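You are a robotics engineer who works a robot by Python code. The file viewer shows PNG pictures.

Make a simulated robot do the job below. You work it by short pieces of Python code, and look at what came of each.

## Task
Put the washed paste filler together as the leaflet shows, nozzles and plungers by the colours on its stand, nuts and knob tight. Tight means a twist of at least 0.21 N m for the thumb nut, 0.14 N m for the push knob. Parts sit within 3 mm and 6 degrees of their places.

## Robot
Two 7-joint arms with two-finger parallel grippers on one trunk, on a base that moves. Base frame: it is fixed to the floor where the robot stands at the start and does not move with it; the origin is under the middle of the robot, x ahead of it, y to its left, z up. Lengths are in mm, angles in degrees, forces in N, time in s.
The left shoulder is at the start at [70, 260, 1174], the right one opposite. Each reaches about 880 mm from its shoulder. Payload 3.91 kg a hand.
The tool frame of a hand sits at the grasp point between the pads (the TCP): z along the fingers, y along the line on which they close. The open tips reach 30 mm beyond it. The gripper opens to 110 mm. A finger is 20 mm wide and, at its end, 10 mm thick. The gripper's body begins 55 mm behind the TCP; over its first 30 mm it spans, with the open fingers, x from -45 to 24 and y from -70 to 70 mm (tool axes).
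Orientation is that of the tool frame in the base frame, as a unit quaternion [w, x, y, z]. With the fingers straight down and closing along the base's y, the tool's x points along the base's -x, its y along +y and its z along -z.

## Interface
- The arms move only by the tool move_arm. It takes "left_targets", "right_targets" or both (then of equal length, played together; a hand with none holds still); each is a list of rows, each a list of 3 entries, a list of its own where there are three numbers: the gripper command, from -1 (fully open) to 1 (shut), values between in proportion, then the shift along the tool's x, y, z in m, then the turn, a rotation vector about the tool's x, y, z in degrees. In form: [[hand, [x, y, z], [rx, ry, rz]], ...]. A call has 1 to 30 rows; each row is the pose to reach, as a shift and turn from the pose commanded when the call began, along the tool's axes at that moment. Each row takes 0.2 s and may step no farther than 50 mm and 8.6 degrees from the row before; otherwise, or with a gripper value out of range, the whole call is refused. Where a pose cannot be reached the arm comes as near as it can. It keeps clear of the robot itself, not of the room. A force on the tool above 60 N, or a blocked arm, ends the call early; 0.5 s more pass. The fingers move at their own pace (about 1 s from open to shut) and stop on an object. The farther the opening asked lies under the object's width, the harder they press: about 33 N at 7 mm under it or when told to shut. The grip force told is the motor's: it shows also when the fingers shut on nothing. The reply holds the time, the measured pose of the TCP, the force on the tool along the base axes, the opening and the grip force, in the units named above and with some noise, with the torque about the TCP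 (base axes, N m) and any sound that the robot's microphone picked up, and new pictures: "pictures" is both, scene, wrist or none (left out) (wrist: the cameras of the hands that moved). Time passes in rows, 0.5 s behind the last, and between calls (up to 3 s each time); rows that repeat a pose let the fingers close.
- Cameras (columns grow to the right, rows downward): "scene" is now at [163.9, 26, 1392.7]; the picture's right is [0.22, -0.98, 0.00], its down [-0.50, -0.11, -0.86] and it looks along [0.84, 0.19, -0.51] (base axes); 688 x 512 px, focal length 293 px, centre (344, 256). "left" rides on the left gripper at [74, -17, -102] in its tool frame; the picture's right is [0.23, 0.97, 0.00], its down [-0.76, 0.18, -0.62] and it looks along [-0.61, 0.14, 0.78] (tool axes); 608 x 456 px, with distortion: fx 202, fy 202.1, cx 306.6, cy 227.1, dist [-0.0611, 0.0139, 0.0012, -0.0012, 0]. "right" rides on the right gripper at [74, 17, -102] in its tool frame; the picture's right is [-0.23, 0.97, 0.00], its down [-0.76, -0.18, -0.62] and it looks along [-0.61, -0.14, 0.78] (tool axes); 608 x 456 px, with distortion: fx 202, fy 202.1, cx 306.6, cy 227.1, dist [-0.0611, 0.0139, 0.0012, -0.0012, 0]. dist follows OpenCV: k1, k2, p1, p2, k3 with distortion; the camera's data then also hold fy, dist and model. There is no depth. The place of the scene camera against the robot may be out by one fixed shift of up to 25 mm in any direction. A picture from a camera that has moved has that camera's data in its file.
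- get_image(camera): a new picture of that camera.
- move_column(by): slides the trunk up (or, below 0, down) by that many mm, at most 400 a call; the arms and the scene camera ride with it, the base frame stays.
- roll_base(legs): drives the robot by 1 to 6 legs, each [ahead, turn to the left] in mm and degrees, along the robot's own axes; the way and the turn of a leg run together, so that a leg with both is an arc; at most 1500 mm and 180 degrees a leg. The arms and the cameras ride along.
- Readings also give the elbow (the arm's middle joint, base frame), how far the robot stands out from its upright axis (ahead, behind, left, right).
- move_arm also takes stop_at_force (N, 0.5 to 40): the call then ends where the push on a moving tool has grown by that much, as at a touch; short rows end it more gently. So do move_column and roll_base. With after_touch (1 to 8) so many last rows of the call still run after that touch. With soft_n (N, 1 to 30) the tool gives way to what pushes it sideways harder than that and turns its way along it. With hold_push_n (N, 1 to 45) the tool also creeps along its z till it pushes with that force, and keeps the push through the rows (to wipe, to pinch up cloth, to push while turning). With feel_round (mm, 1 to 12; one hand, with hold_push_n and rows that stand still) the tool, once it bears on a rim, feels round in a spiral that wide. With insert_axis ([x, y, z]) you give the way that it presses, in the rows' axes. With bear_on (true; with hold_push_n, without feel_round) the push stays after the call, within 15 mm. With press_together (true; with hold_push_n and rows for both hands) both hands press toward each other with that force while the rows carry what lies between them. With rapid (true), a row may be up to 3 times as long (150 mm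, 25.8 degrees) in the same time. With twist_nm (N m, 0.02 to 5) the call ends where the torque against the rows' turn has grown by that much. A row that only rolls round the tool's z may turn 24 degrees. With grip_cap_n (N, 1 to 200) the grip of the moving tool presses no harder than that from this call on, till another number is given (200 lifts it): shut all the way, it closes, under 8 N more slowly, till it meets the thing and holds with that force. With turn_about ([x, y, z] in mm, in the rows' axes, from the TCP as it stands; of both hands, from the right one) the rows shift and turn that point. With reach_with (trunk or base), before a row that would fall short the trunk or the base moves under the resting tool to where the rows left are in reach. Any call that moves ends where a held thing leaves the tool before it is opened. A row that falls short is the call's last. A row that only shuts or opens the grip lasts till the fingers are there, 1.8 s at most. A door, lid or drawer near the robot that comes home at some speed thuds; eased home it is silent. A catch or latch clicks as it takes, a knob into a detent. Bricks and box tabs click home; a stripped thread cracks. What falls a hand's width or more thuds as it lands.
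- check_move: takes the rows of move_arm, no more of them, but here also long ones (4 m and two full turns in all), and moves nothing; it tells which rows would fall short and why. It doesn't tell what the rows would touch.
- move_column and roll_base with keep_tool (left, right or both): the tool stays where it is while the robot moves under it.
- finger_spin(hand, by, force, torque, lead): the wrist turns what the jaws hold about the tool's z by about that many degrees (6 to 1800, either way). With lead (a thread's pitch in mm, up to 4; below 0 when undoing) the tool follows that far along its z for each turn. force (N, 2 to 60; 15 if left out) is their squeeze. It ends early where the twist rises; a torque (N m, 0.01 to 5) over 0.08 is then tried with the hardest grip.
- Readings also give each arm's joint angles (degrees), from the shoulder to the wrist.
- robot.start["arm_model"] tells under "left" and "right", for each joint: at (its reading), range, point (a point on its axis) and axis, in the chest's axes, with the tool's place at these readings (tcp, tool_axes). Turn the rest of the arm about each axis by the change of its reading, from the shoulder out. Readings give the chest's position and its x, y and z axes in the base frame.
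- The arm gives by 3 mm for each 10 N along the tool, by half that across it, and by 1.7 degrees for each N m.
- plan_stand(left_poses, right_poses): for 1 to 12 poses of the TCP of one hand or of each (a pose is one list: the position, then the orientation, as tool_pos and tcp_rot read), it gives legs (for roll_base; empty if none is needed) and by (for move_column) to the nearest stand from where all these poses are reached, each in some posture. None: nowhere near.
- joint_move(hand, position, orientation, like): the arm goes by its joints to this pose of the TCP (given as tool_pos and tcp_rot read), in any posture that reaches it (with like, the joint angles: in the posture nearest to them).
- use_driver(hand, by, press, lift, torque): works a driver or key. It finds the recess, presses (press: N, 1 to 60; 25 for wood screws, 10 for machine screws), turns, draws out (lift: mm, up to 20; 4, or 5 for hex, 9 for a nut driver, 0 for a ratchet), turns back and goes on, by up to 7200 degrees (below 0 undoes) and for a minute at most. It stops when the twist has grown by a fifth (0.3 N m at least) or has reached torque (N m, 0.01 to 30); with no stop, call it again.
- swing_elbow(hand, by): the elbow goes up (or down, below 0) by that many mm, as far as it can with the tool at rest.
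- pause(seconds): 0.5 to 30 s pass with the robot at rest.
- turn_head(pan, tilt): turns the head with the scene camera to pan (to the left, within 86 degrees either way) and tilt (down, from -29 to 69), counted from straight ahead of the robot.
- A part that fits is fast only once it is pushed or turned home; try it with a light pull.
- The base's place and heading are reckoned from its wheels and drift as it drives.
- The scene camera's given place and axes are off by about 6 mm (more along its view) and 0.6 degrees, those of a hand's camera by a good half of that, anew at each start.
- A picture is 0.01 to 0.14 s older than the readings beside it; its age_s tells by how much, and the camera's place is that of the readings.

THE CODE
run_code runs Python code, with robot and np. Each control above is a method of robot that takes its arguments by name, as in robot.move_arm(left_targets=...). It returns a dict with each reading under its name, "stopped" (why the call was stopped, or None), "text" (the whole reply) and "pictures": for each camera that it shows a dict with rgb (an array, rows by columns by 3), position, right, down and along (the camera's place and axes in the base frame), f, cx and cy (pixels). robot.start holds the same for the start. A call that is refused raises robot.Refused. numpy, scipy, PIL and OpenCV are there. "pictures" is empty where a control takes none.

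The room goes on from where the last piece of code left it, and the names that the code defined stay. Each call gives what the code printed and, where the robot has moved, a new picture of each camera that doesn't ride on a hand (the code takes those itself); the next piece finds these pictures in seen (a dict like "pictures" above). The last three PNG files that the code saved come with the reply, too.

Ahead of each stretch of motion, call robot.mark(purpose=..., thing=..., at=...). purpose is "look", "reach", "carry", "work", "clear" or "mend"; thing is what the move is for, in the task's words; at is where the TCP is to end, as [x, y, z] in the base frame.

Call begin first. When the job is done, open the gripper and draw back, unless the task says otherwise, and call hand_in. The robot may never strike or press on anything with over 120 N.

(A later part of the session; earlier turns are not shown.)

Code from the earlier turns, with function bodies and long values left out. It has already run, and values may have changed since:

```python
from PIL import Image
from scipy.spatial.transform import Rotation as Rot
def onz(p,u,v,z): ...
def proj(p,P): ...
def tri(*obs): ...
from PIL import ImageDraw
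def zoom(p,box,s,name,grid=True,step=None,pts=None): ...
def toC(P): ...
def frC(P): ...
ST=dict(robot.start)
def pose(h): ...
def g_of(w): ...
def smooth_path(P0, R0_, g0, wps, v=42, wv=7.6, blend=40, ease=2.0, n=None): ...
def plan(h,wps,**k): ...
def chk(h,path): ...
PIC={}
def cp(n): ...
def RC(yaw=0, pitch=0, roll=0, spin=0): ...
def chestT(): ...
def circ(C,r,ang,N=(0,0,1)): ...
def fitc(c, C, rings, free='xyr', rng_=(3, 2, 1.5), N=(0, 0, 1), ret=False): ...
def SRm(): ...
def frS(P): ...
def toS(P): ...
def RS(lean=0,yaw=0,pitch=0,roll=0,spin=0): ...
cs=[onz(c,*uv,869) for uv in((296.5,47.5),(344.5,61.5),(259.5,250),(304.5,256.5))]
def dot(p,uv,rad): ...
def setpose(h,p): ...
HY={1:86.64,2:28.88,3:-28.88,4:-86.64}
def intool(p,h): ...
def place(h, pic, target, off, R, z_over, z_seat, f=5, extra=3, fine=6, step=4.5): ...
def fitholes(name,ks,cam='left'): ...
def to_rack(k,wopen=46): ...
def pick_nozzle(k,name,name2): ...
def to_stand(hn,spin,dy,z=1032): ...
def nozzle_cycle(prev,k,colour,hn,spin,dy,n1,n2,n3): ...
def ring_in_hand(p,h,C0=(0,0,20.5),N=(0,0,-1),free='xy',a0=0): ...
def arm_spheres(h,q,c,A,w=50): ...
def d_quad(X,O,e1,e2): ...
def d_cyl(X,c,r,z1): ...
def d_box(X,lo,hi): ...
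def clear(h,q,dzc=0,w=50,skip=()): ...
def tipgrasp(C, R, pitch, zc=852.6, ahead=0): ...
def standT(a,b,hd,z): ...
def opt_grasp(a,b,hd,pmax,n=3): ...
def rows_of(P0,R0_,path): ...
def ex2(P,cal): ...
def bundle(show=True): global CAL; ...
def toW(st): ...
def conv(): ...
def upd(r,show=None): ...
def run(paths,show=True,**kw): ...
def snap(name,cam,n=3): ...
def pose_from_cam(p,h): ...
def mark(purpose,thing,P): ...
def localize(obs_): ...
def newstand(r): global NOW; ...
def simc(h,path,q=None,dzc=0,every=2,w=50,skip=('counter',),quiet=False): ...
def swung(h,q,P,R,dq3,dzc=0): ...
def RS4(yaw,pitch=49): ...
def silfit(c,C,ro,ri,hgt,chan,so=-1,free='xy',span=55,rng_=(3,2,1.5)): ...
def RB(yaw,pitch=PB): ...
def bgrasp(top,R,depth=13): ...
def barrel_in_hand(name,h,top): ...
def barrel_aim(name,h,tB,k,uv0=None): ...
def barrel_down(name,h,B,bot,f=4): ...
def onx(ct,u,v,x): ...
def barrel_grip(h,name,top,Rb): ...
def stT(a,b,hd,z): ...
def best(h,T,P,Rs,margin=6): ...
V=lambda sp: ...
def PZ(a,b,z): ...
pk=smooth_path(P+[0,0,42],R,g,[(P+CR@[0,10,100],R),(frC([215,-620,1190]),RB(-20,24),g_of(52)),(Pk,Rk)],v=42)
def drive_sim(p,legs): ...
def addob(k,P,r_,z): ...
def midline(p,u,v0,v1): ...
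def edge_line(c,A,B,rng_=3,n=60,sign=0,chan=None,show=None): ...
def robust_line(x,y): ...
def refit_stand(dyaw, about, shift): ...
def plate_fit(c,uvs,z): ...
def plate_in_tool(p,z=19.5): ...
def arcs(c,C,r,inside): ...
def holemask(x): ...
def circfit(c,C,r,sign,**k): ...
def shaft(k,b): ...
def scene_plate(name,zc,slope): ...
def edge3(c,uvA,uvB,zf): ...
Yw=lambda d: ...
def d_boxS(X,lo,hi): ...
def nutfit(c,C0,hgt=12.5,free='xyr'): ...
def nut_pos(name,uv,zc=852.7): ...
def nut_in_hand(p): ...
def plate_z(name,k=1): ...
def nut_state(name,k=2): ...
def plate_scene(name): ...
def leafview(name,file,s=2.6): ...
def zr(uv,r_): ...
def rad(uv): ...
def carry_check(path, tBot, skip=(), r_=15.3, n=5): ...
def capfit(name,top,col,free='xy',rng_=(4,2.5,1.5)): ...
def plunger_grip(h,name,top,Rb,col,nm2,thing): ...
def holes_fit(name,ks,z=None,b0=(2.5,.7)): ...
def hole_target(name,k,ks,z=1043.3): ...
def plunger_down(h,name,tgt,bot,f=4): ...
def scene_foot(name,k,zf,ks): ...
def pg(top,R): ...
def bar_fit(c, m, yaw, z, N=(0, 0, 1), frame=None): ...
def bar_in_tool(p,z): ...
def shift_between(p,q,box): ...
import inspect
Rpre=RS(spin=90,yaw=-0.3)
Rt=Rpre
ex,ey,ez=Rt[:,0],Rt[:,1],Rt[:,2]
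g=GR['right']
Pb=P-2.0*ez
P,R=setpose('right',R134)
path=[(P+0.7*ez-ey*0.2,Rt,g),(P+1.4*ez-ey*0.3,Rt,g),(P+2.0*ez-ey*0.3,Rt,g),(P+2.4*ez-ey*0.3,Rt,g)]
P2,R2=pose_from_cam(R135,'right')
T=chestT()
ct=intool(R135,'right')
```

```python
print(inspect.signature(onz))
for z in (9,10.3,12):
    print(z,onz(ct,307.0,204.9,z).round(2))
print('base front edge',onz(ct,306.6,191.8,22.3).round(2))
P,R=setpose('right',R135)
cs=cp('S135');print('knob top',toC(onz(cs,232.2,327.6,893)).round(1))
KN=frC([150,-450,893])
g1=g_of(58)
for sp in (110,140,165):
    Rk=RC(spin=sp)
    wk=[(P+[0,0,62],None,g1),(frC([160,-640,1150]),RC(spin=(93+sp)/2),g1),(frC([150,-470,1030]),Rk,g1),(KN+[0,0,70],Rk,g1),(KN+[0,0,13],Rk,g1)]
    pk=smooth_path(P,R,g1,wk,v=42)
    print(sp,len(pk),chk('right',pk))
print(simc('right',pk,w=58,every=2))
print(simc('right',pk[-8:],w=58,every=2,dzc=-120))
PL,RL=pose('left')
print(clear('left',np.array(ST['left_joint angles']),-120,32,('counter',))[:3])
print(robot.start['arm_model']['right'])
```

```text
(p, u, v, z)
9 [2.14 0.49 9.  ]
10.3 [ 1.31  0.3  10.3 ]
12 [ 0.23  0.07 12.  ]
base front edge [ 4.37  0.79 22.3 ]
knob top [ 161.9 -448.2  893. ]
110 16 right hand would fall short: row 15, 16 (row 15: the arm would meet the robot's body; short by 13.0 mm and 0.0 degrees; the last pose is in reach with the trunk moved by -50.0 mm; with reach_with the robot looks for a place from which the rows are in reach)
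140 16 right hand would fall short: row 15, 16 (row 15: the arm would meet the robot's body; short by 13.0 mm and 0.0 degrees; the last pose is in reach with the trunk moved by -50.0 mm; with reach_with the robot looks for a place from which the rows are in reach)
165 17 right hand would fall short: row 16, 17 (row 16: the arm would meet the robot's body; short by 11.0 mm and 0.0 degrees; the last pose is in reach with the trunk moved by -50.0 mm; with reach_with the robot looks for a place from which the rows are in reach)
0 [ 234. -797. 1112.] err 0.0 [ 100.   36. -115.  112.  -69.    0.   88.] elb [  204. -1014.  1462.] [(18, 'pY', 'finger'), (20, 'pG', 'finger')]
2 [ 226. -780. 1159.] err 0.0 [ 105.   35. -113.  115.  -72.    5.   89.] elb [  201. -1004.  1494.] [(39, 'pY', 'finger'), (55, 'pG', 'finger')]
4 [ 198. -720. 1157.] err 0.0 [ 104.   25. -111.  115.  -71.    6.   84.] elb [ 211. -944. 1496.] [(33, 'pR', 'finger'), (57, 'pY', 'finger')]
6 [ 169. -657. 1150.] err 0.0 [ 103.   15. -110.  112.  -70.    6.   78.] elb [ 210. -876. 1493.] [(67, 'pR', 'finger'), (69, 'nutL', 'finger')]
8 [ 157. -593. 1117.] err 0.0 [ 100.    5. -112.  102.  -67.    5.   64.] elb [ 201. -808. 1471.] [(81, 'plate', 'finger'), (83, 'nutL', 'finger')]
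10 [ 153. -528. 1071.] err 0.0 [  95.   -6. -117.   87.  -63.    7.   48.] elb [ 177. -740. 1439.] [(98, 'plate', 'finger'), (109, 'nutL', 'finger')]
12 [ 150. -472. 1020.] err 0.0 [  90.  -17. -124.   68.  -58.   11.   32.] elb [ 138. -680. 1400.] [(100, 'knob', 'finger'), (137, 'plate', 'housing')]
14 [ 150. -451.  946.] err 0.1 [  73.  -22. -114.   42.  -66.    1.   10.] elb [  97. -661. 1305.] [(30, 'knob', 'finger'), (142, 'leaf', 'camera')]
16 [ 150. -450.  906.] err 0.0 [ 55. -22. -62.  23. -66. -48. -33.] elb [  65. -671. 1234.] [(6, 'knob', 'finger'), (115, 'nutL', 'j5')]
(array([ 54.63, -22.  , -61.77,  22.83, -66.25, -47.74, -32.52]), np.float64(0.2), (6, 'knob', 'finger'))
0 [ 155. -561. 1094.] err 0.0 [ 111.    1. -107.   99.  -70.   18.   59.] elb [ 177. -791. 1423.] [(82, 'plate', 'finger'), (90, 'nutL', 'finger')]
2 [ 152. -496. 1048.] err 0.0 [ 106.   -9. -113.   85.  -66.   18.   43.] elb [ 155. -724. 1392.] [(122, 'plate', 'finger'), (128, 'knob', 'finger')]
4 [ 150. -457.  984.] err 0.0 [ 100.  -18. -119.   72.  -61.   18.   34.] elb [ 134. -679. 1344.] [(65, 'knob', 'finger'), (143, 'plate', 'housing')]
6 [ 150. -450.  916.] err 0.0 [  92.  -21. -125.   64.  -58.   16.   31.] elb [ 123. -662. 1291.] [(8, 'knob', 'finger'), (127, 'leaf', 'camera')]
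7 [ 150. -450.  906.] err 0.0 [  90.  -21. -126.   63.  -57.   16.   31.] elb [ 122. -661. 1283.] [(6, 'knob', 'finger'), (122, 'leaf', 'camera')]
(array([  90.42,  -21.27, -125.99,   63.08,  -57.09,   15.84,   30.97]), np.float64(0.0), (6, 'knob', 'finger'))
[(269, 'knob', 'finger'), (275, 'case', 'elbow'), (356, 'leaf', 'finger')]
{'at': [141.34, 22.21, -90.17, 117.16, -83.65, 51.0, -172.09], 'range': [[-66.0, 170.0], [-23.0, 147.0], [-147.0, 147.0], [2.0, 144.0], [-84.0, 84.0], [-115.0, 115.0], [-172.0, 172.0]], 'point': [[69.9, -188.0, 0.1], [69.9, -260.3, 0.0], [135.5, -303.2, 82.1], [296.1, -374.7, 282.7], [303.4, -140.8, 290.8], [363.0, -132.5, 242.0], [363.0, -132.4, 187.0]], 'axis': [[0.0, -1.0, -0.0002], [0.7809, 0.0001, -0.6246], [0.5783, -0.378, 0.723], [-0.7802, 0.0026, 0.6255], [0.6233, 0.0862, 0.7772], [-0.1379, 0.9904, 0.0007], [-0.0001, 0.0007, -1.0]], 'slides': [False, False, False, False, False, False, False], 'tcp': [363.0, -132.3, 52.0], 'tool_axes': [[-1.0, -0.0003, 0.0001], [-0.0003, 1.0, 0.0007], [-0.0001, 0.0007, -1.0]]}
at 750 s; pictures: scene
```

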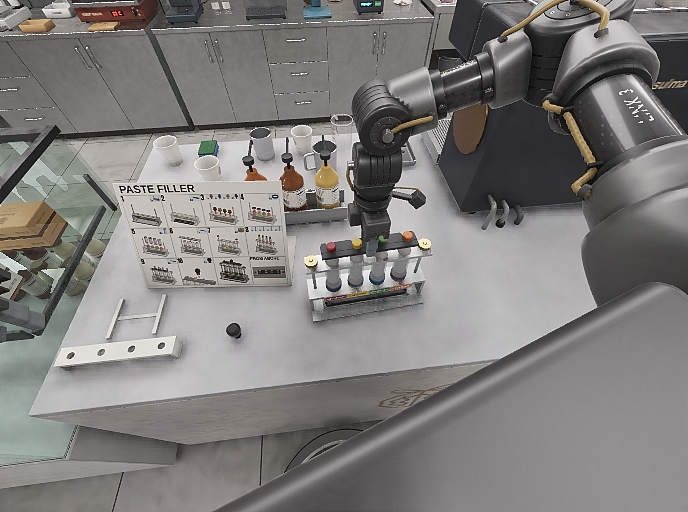

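```python
P,R=setpose('right',R135)
STUD=P+R@np.array([1.33,0.5,10.3]);print('stud top S',toS(STUD).round(2))
CAP135={2:P+R@np.array([-28.97,.77,5.67]),3:P+R@np.array([30.19,.49,7.14]),4:P+R@np.array([89.18,.77,6.43])}
print('scene check red cap',toC(onz(cs,330.6,245.8,1096.5)).round(1),'exp',toC(frS([4.5,88,1096.5])).round(1))
Rk=RC(spin=130)
wk=[(P+[0,0,72],None,g1),(frC([175,-660,1160]),RC(spin=112),g1),(frC([153,-453,1095]),Rk,g1)]
pk=smooth_path(P,R,g1,wk,v=42)
t=chk('right',pk);print(len(pk),t);print(simc('right',pk,w=58,every=1))
print([ (toS(p[0]).round(0).tolist()) for p in pk[:5]])
```

```text
stud top S [   4.38    0.95 1092.22]
scene check red cap [ 230.6 -712.7 1096.5] exp [ 227.9 -711.6 1096.5]
13 every row is in reach
0 [ 234. -797. 1113.] err 0.0 [ 100.   36. -115.  112.  -69.    0.   88.] elb [  204. -1015.  1462.] [(18, 'pY', 'finger'), (20, 'pG', 'finger')]
1 [ 233. -796. 1142.] err 0.0 [ 104.   37. -114.  113.  -71.    4.   89.] elb [  200. -1017.  1482.] [(29, 'pY', 'finger'), (32, 'pG', 'finger')]
2 [ 227. -783. 1165.] err 0.0 [ 106.   35. -113.  115.  -73.    6.   90.] elb [  200. -1008.  1498.] [(47, 'pY', 'finger'), (58, 'pG', 'finger')]
3 [ 215. -753. 1170.] err 0.0 [ 106.   31. -111.  115.  -72.    7.   91.] elb [ 205. -980. 1503.] [(49, 'pY', 'finger'), (54, 'pR', 'finger')]
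4 [ 199. -717. 1166.] err 0.0 [ 105.   25. -110.  115.  -72.    7.   91.] elb [ 210. -942. 1501.] [(42, 'pR', 'finger'), (63, 'pY', 'finger')]
5 [ 184. -680. 1162.] err 0.0 [ 104.   19. -110.  113.  -71.    7.   90.] elb [ 211. -903. 1499.] [(48, 'pR', 'finger'), (78, 'nutL', 'finger')]
6 [ 174. -643. 1154.] err 0.0 [ 103.   13. -109.  109.  -71.    7.   88.] elb [ 209. -864. 1493.] [(73, 'nutL', 'finger'), (74, 'pR', 'finger')]
7 [ 169. -605. 1143.] err 0.0 [ 102.    8. -110.  103.  -70.    7.   85.] elb [ 203. -826. 1485.] [(83, 'nutL', 'finger'), (92, 'postL', 'finger')]
8 [ 165. -567. 1131.] err 0.0 [ 100.    2. -110.   96.  -69.    8.   81.] elb [ 193. -788. 1476.] [(106, 'plate', 'finger'), (107, 'nutL', 'finger')]
9 [ 161. -529. 1119.] err 0.0 [  99.   -4. -112.   88.  -68.   10.   76.] elb [ 179. -751. 1466.] [(125, 'plate', 'finger'), (129, 'nutL', 'finger')]
10 [ 157. -491. 1107.] err 0.0 [  98.  -11. -114.   79.  -67.   12.   71.] elb [ 160. -714. 1456.] [(150, 'plate', 'finger'), (156, 'nutL', 'finger')]
11 [ 154. -462. 1098.] err 0.0 [  97.  -16. -116.   71.  -66.   15.   67.] elb [ 142. -686. 1448.] [(173, 'plate', 'finger'), (178, 'nutL', 'camera')]
12 [ 153. -453. 1095.] err 0.0 [  96.  -18. -116.   69.  -65.   16.   65.] elb [ 135. -677. 1444.] [(176, 'knob', 'finger'), (181, 'plate', 'finger')]
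(array([  96.35,  -17.7 , -116.43,   68.56,  -65.38,   15.69,   65.33]), np.float64(0.0), (18, 'pY', 'finger'))
[[5.0, 2.0, 1113.0], [5.0, 3.0, 1142.0], [-0.0, 17.0, 1165.0], [-11.0, 47.0, 1170.0], [-24.0, 85.0, 1166.0]]
at 750 s; pictures: scene
```

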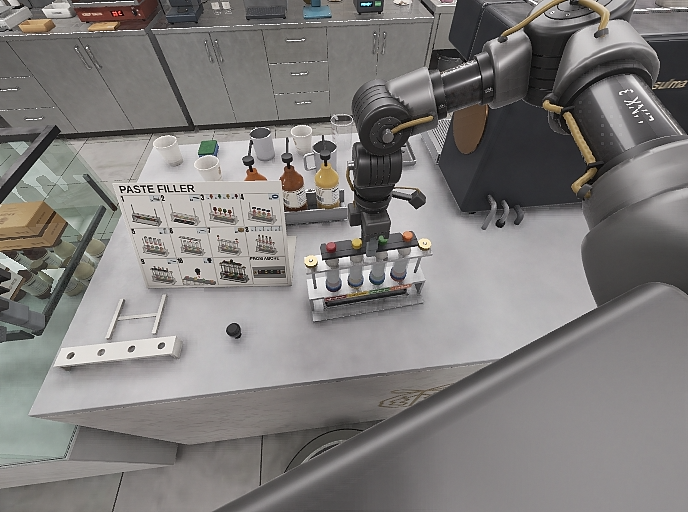

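```python
mark('clear','push bar',P+[0,0,65])
r=run({'right':[(P,R,g1)]*3})
snap('R136','right',4)
for i,col in((2,'Y'),(3,'G'),(4,'O')):
    P2,R2=pose_from_cam(R136,'right')
    f=capfit('R136',CAP135[i],col,free='xy');print(i,'tool',(R2.T@(f['C']-P2)).round(2))
print(bar_in_tool(R136,22.3))
if abs(r['right_gripper_width']-58)<3:
    mark('reach','push knob',frC([153,-452,912]))
    r=run({'right':pk})
    if not r['stopped']:
        r=upd(robot.move_column(by=-125),'both')
        snap('R137','right',4);snap('S137','scene',4)
        Image.fromarray(R137['rgb'].astype(np.uint8)).resize((1216,912),Image.BICUBIC).save('a.png')
        uv=proj(cp('R137'),KN);print(uv)
        zoom(R137,(int(uv[0])-40,int(uv[1])-40,int(uv[0])+40,int(uv[1])+40),12,'b.png',pts=uv)
```

```text
right C [ 233.1 -795.5 1101.1] F [-0.3, 0.6, 0.2] T [-0.02, 0.0, 0.02] w 58.5 g 0.1 q [99, 36, -116, 111, -68, 0, 87] elb [  206. -1011.  1458.]
  t 751.1 stopped: None ['stops so far: 1']
cap [ 230.14 -768.89 1096.84] [11. 11.] 0.06 [43, 43]
2 tool [-28.47   2.     5.55]
cap [ 232.98 -827.85 1095.39] [11. 11.] 0.14 [43, 43]
3 tool [30.55  2.42  7.03]
cap [ 236.62 -886.36 1096.12] [11. 11.] 0.15 [25, 36]
4 tool [89.17  2.02  6.33]
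{'front': (np.float64(21.85), np.float64(-0.43), np.float64(0.12), 11), 'toothR': (np.float64(-19.97), np.float64(0.0), np.float64(0.0), 1), 's4L': (np.float64(81.99), np.float64(-9.14), np.float64(0.18), 29), 's3R': (np.float64(36.79), np.float64(-1.6), np.float64(0.06), 17), 's2R': (np.float64(-21.2), np.float64(5.68), np.float64(0.16), 39)}
right C [ 153.1 -454.2 1094.1] F [-0.5, 0.5, 0.1] T [0.0, 0.0, -0.02] w 58.5 g 0.0 q [97, -18, -117, 69, -65, 16, 66] elb [ 135. -678. 1443.]
  t 754.2 stopped: None ['stops so far: 1']
left C [  27.3 -296.6 1137.2] F [0.1, 0.0, -0.5] T [0.03, -0.02, -0.01] w 32.0 g 0.2 q [126, 42, -117, 135, -71, 8, -1] elb [-146. -122. 1461.]
right C [ 152.8 -454.7  970.2] F [0.1, 0.9, -0.9] T [-0.01, -0.03, -0.03] w 58.5 g 0.1 q [96, -17, -117, 69, -65, 15, 66] elb [ 135. -676. 1320.]
  t 756.3 stopped: None ['stops so far: 1']
[307.24 172.06]
at 756 s; pictures: scene, a.png, b.png
```

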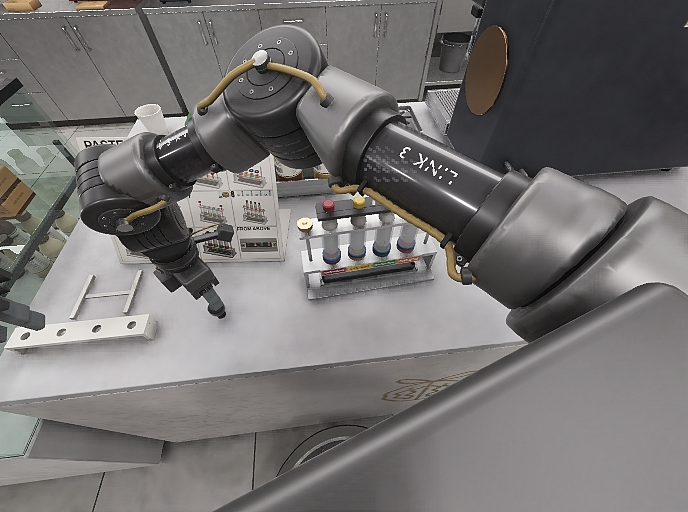

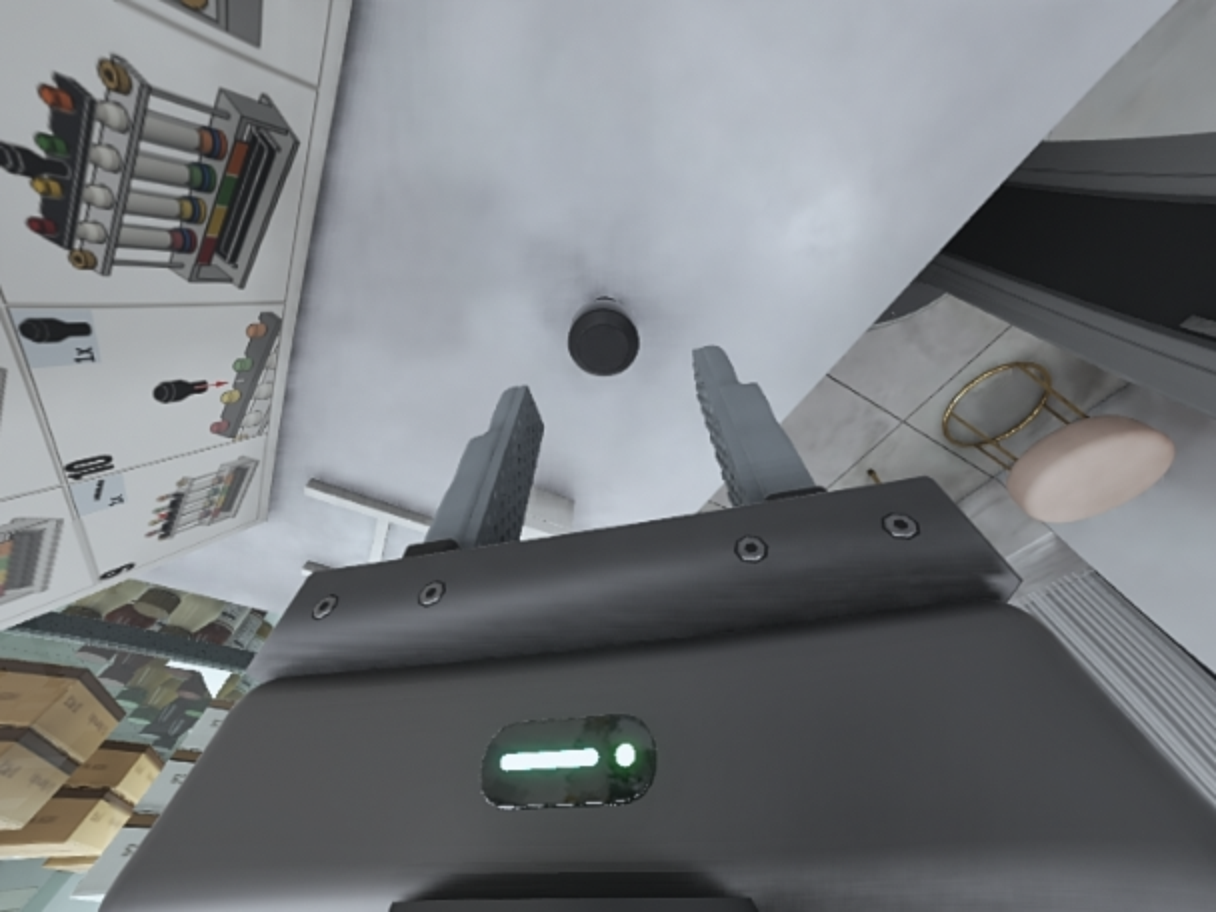

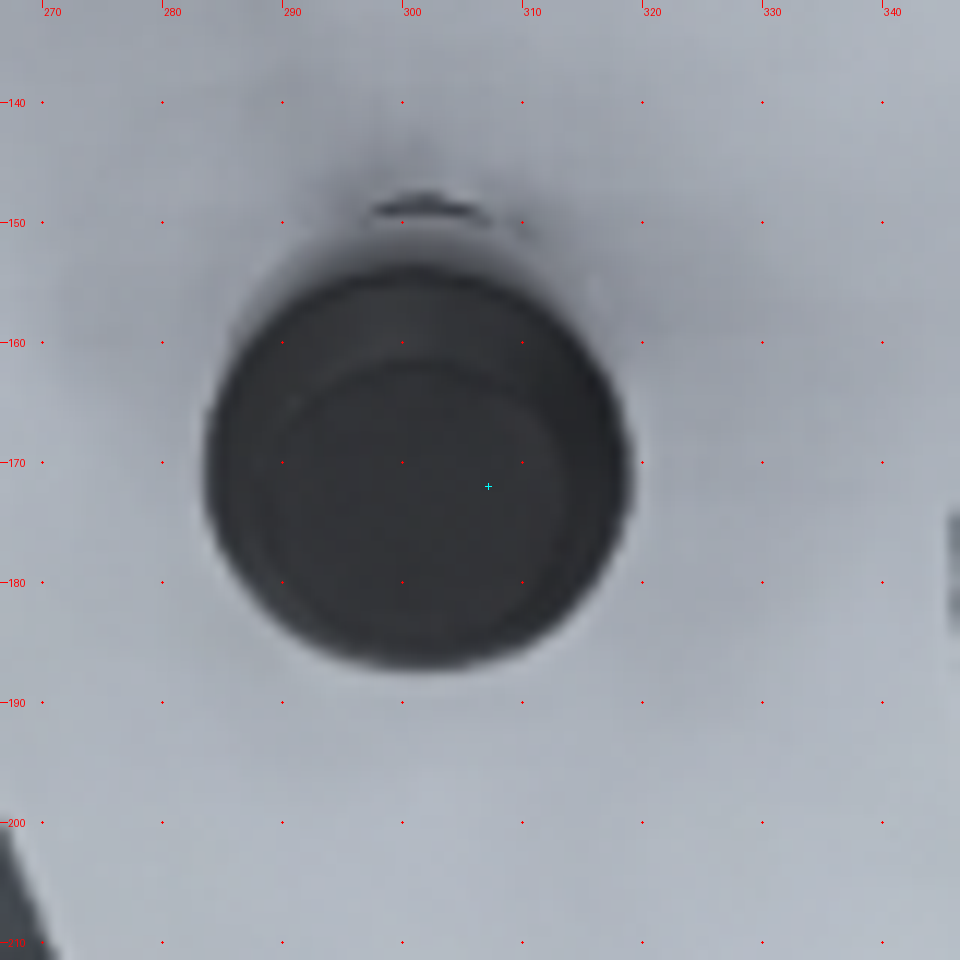

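```python
zoom(R137,(0,20,160,230),6,'a.png',grid=False)
a=np.array(R137['rgb'],float)[145:195,275:327].mean(2);a=np.clip((a-30)/(75-30),0,1)*255
im=Image.fromarray(a.astype(np.uint8)).resize((52*16,50*16),Image.BICUBIC);im.save('b.png')
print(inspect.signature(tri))
# which earlier hand pictures see the knob well
cand=[]
for k,(p,cam,sid) in PIC.items():
    if cam=='scene': continue
    c=cp(k);d=KN-np.array(c['position']);dist=np.linalg.norm(d)
    if d@np.array(c['along'])<=0.5*dist or dist>420: continue
    uv=proj(c,KN)
    if 15<uv[0]<593 and 15<uv[1]<(235 if 120<uv[0]<500 else 440): cand.append((k,int(dist),int(np.degrees(np.arcsin(-d[2]/dist))),uv.round().tolist()))
print(sorted(cand,key=lambda x:x[2]))
```

```text
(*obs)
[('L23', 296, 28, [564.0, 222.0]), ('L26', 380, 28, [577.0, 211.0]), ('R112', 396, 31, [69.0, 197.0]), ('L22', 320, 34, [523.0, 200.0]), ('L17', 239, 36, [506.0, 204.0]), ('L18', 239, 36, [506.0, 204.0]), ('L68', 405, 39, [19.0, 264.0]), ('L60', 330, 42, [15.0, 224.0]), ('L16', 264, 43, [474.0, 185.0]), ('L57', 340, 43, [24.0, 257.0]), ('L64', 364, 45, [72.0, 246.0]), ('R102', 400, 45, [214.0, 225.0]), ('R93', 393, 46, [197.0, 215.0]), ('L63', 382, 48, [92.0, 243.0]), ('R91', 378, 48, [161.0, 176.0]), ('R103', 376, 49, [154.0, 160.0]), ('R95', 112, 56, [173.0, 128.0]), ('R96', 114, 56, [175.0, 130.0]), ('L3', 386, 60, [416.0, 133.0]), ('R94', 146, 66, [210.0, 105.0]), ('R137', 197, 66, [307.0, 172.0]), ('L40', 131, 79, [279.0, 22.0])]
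at 756 s; pictures: a.png, b.png
```

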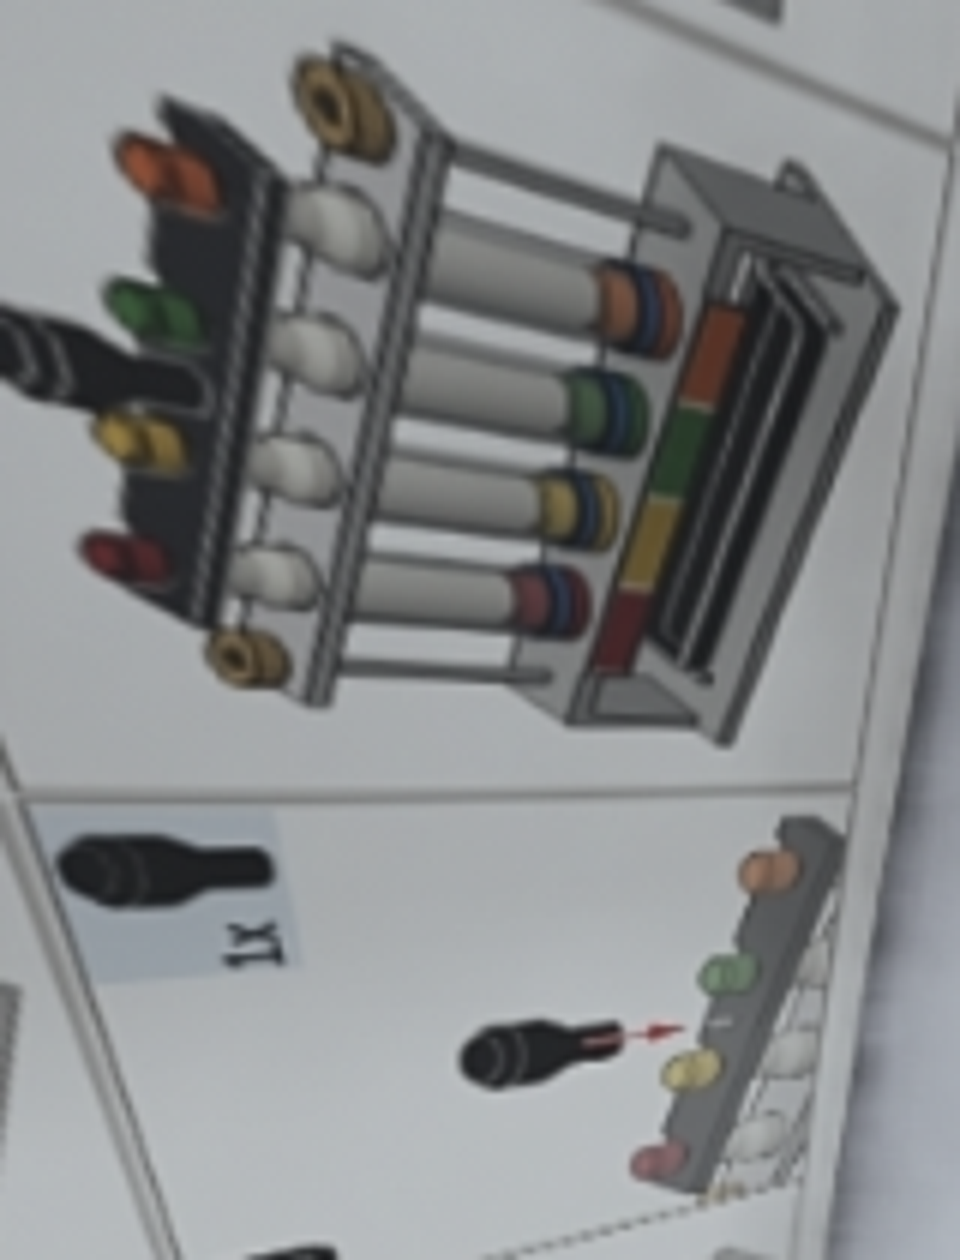

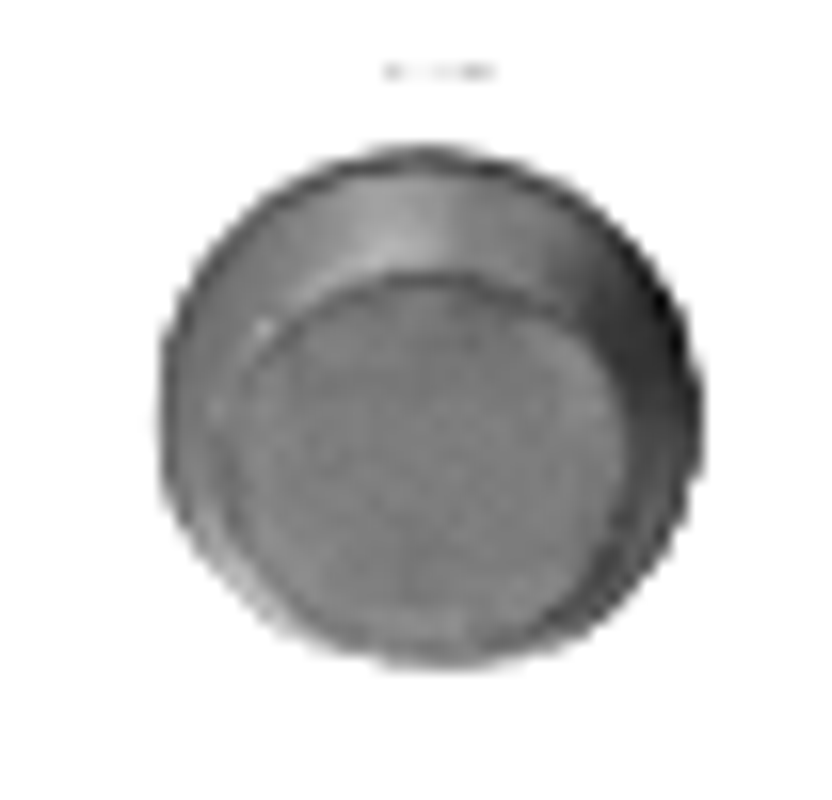

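```python
ims=[]
for k,h in (('R95',60),('R94',45),('L17',30),('L23',26),('L16',26),('L40',50)):
    c=cp(k);uv=proj(c,KN-[0,0,15]);u,v=int(uv[0]),int(uv[1])
    im=zoom(PIC[k][0],(u-h,v-h,u+h,v+h),240/h,None,pts=np.vstack([proj(c,KN),proj(c,np.r_[KN[:2],852.7])]),step=10 if h<40 else 20)
    ImageDraw.Draw(im).text((400,460),k,fill=(255,255,0));ims.append(im.resize((480,480)))
W=Image.new('RGB',(1440,960))
for i,im in enumerate(ims): W.paste(im,((i%3)*480,(i//3)*480))
W.save('a.png')
```

```text
at 756 s; pictures: a.png
```

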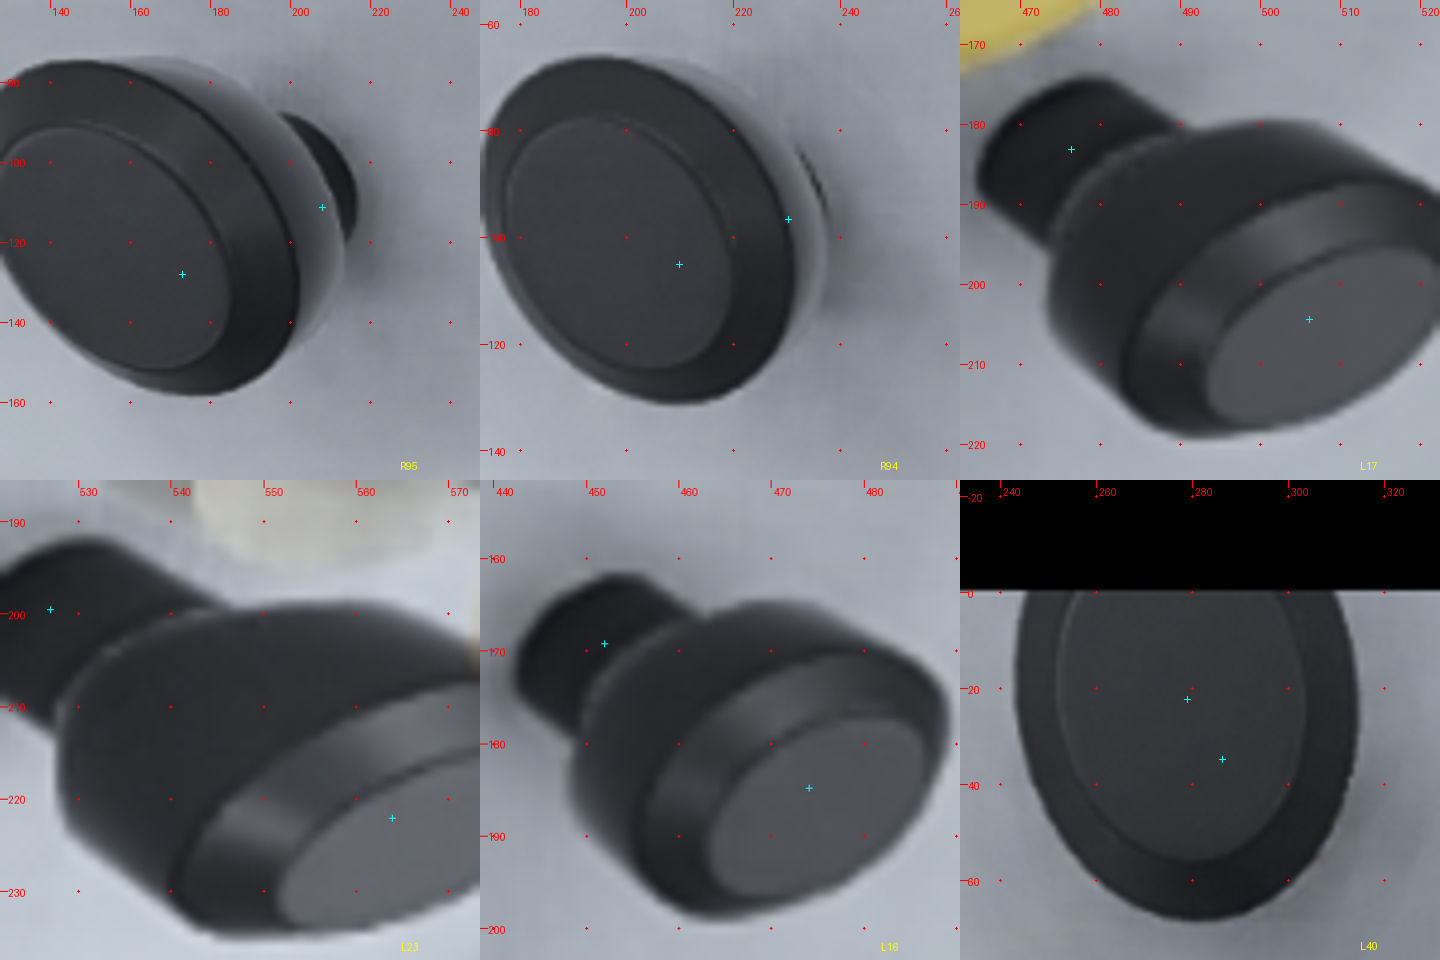

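```python
print([(k,PIC[k][2]) for k in('R94','R95','R137','L17')])
X=tri((cp('R137'),301.3,173.9),(cp('R94'),198.4,101.2),(cp('R95'),157,121.5)) if True else None
print(X)
```

```text
[('R94', 4), ('R95', 4), ('R137', 4), ('L17', 1)]
(array([735.42, 111.88, 894.63]), array([0.32, 0.34, 0.61]))
at 756 s; pictures: none, as the robot has not moved
```

```python
KT=X[0].copy();print(toC(KT))
def knobfit(name,top,free='xy',ro=16.5,dz=-5,rng_=(3,2,1.2)):
    c=cp(name)
    f=fitc(c,top,[dict(r=ro,dz=dz,chan=[1,1,1],sign=1)],free=free,rng_=rng_);return f
for k in('R94','R95','R137'):
    c=cp(k)
    f1=fitc(c,KT,[dict(r=11.5,chan=[1,1,1],sign=0)],free='xyr',rng_=(1.5,1.2,1))
    d=np.array(c['position'])-KT;a0=np.degrees(np.arctan2(d[1],d[0]))
    f2=fitc(c,KT,[dict(r=16.3,dz=-5,chan=[1,1,1],sign=1,ang=np.r_[np.arange(-125,126,4.)]+a0)],free='xyr',rng_=(2,1.5,1))
    print(k,toC(f1['C']).round(2),f1['r'].round(2),round(f1['mad'],2),'|',toC(f2['C']).round(2),f2['r'].round(2),round(f2['mad'],2))
ims=[]
for k,h,off in (('R95',62,0),('L17',34,1)):
    c=cp(k);T_=KT.copy()
    if off: T_=onz(c,508.2,206.4,KT[2])
    uv=proj(c,T_-[0,0,15]);u,v=int(uv[0]),int(uv[1])
    pts=np.vstack([proj(c,circ(T_+[0,0,dz],rr,np.radians(np.arange(0,360,12.)))) for rr,dz in((11.7,0),(16.4,-5),(16.4,-15),(9.5,-42))])
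    ims.append(zoom(PIC[k][0],(u-h,v-h,u+h,v+h),350/h,None,pts=pts).resize((700,700)))
W=Image.new('RGB',(1400,700));W.paste(ims[0],(0,0));W.paste(ims[1],(700,0));W.save('a.png')
```

```text
[ 154.79 -446.59  894.63]
R94 [ 154.26 -445.59  894.63] [11.76] 0.2 | [ 153.95 -446.25  894.63] [17.2] 0.13
R95 [ 154.72 -445.48  894.63] [12.09] 0.16 | [ 154.6  -446.43  894.63] [17.18] 0.13
R137 [ 154.77 -447.12  894.63] [11.53] 0.08 | [ 154.88 -446.93  894.63] [17.24] 0.11
at 756 s; pictures: a.png
```

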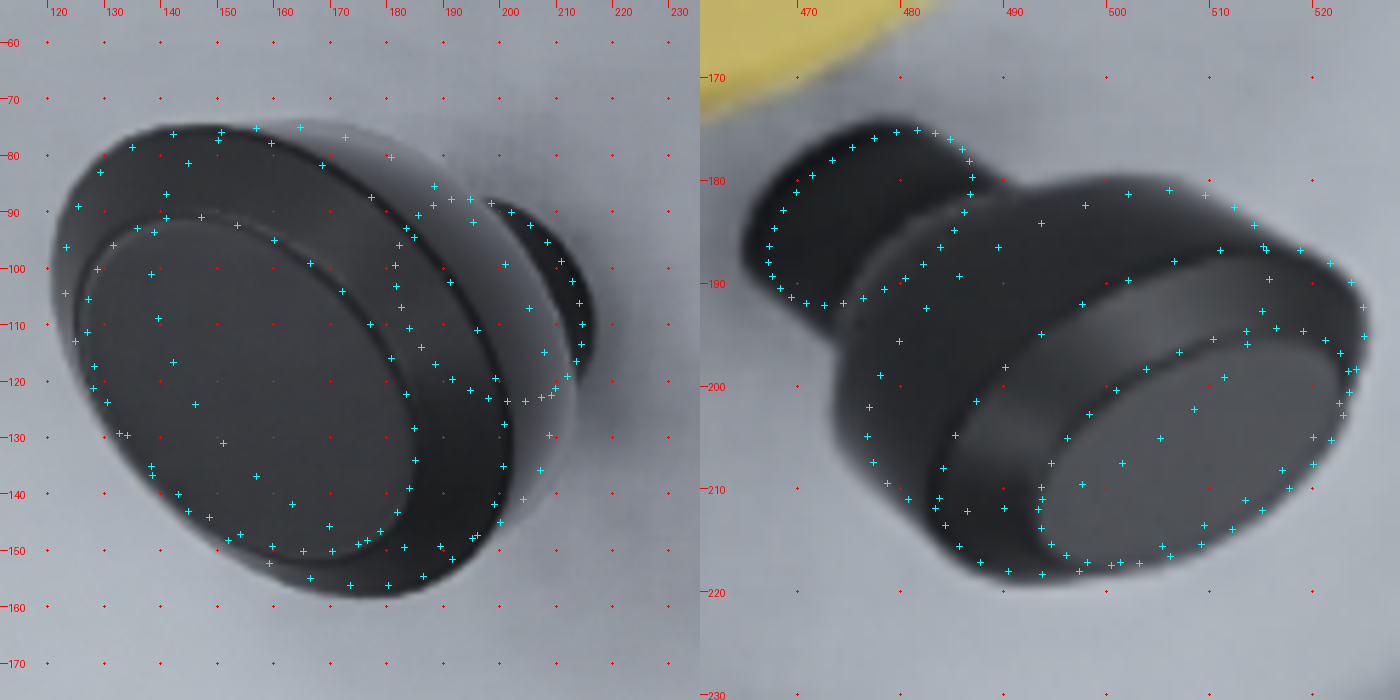

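```python
P,R=setpose('right',R137)
KT=frC([154.8,-447.0,894.6])
Pg=KT+[0,0,9]
pk=smooth_path(P,R,g1,[(Pg+[0,0,35],Rk,g_of(50)),(Pg,Rk,g_of(46))],v=22,blend=15)
t=chk('right',pk);print(len(pk),t)
if t.startswith('every'):
    mark('reach','push knob',Pg)
    r=run({'right':pk})
    snap('R138','right',4)
    P2,R2=pose_from_cam(R138,'right')
    print(toC(P2).round(2),np.degrees(Rot.from_matrix(Rk.T@R2).as_rotvec()).round(2))
    def knob_tool(p,top,free='xyz'):
        ct=intool(p,'right');top=np.array(top,float)
        f=fitc(ct,top,[dict(r=11.7,chan=[1,1,1],sign=0,ang=np.arange(-100,101,5.)),dict(r=17.15,dz=5,chan=[1,1,1],sign=1,ang=np.r_[np.arange(100,150,4.),np.arange(-146,-99,4.),np.arange(150,215,4.)])],free=free,rng_=(2.5,1.5,1))
        return f
    zoom(R138,(255,150,355,250),10,'a.png',pts=np.vstack([proj(intool(R138,'right'),circ(np.array([0,0,9.+dz]),rr,np.radians(np.arange(0,360,12.)))) for rr,dz in((11.7,0),(17.15,5),(17.15,17))]))
```

```text
6 every row is in reach
right C [ 154.7 -445.9  902.5] F [-0.6, -0.2, 0.7] T [0.04, -0.02, -0.01] w 46.3 g 0.1 q [88, -21, -122, 59, -62, 15, 61] elb [ 123. -661. 1267.]
  t 757.7 stopped: None ['stops so far: 1']
[ 154.67 -446.18  903.16] [-0.25 -0.18 -0.29]
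at 758 s; pictures: scene, a.png
```

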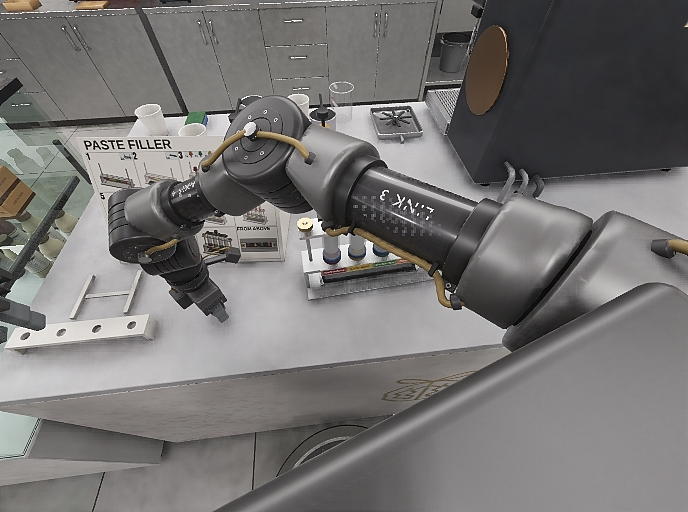

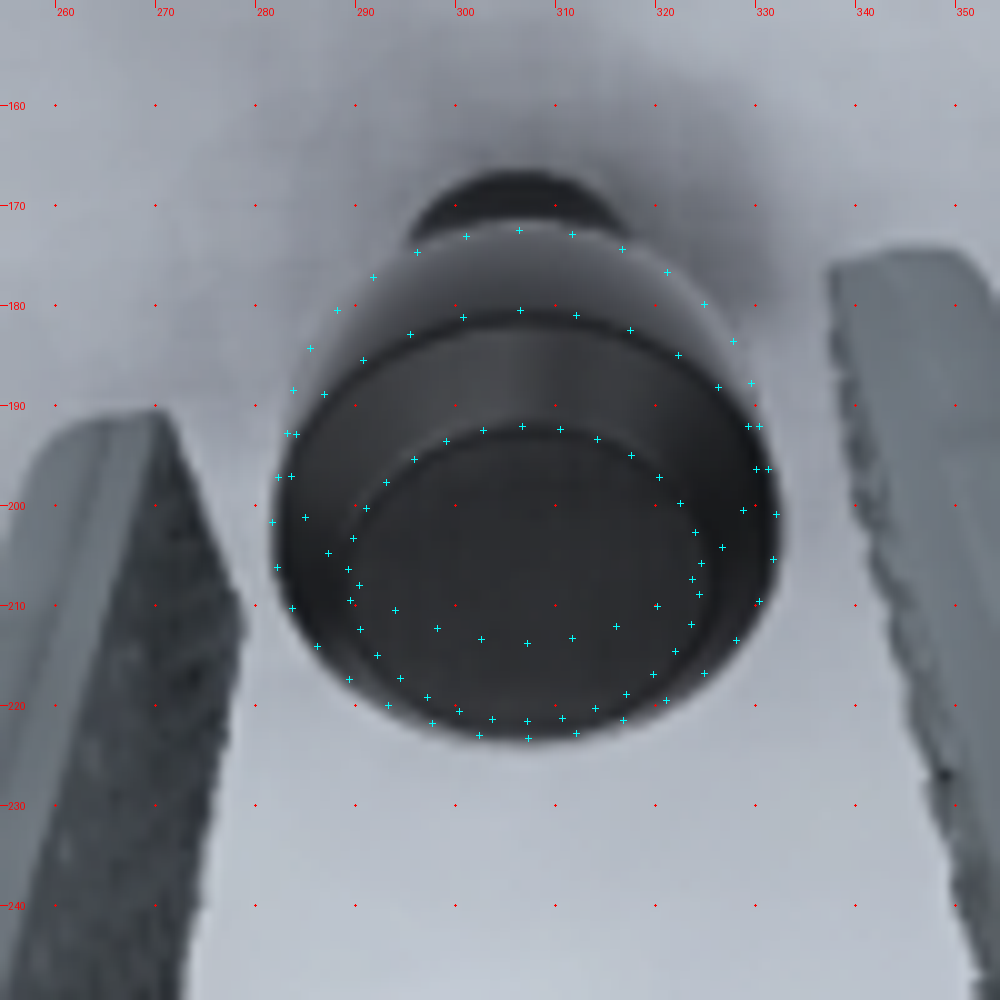

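```python
P,R=setpose('right',R138)
Pc=P.copy()
mark('reach','push knob',Pc)
r=run({'right':[(Pc,R,1.0)]*2},grip_cap_n=25)
snap('R139','right',4)
ok=31<r['right_gripper_width']<36
if ok:
    Ph=frS([3.2,0.9,1173]);Rh=RS(spin=90,yaw=-0.3)
    mark('carry','push knob',frS([3.2,0.9,1143]))
    r=upd(robot.move_column(by=125),'right')
    pk=plan('right',[(frC([158,-520,1130]),RC(spin=122)),(frC([190,-690,1182]),RC(spin=104)),(Ph,Rh)],v=40)
    t=chk('right',pk);print(len(pk),t);sc=simc('right',pk,w=34,quiet=True);print(sc,[toC(p[0]).round().tolist() for p in pk])
    if t.startswith('every') and sc[2][0]>25:
        r=run({'right':pk})
        snap('R140','right',6);snap('S140','scene',4)
        P2,R2=pose_from_cam(R140,'right');print(toS(P2).round(2),np.degrees(Rot.from_matrix(Rh.T@R2).as_rotvec()).round(2))
        zoom(R140,(245,80,365,240),7,'a.png',pts=np.vstack([proj(intool(R140,'right'),circ(np.array([0,0,9.+dz]),rr,np.radians(np.arange(0,360,12.)))) for rr,dz in((11.7,0),(17.15,5))]))
        zoom(S140,(295,190,445,330),7,'b.png',grid=False)
```

```text
right C [ 154.8 -446.   902.6] F [0.2, -0.1, -0.2] T [-0.01, 0.01, -0.03] w 32.4 g 22.4 q [88, -21, -122, 59, -62, 15, 61] elb [ 123. -661. 1267.]
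  t 758.9 stopped: None ['stops so far: 1']
right C [ 153.9 -445.3 1027.4] F [-0.3, 0.7, -0.4] T [-0.01, 0.01, -0.05] w 32.4 g 22.8 q [88, -21, -121, 59, -62, 14, 60] elb [ 118. -662. 1390.]
  t 761.0 stopped: None ['stops so far: 1']
13 every row is in reach
(array([ 106.38,   37.96, -111.46,  115.26,  -74.42,    6.88,   89.59]), np.float64(0.0), (52, 'pY', 'finger')) [[154.0, -451.0, 1035.0], [155.0, -468.0, 1059.0], [156.0, -491.0, 1090.0], [159.0, -516.0, 1118.0], [163.0, -546.0, 1137.0], [170.0, -582.0, 1149.0], [177.0, -618.0, 1160.0], [183.0, -655.0, 1171.0], [192.0, -691.0, 1178.0], [204.0, -727.0, 1179.0], [218.0, -763.0, 1176.0], [229.0, -790.0, 1174.0], [232.0, -799.0, 1173.0]]
right C [ 232.2 -798.7 1173.6] F [-0.2, -0.2, -0.5] T [-0.01, 0.03, -0.02] w 32.4 g 22.5 q [108, 37, -115, 115, -72, 8, 90] elb [  193. -1025.  1507.]
  t 764.1 stopped: None ['stops so far: 1']
[   2.68   -0.04 1172.69] [ 0.14  0.27 -0.01]
at 764 s; pictures: scene, a.png, b.png
```

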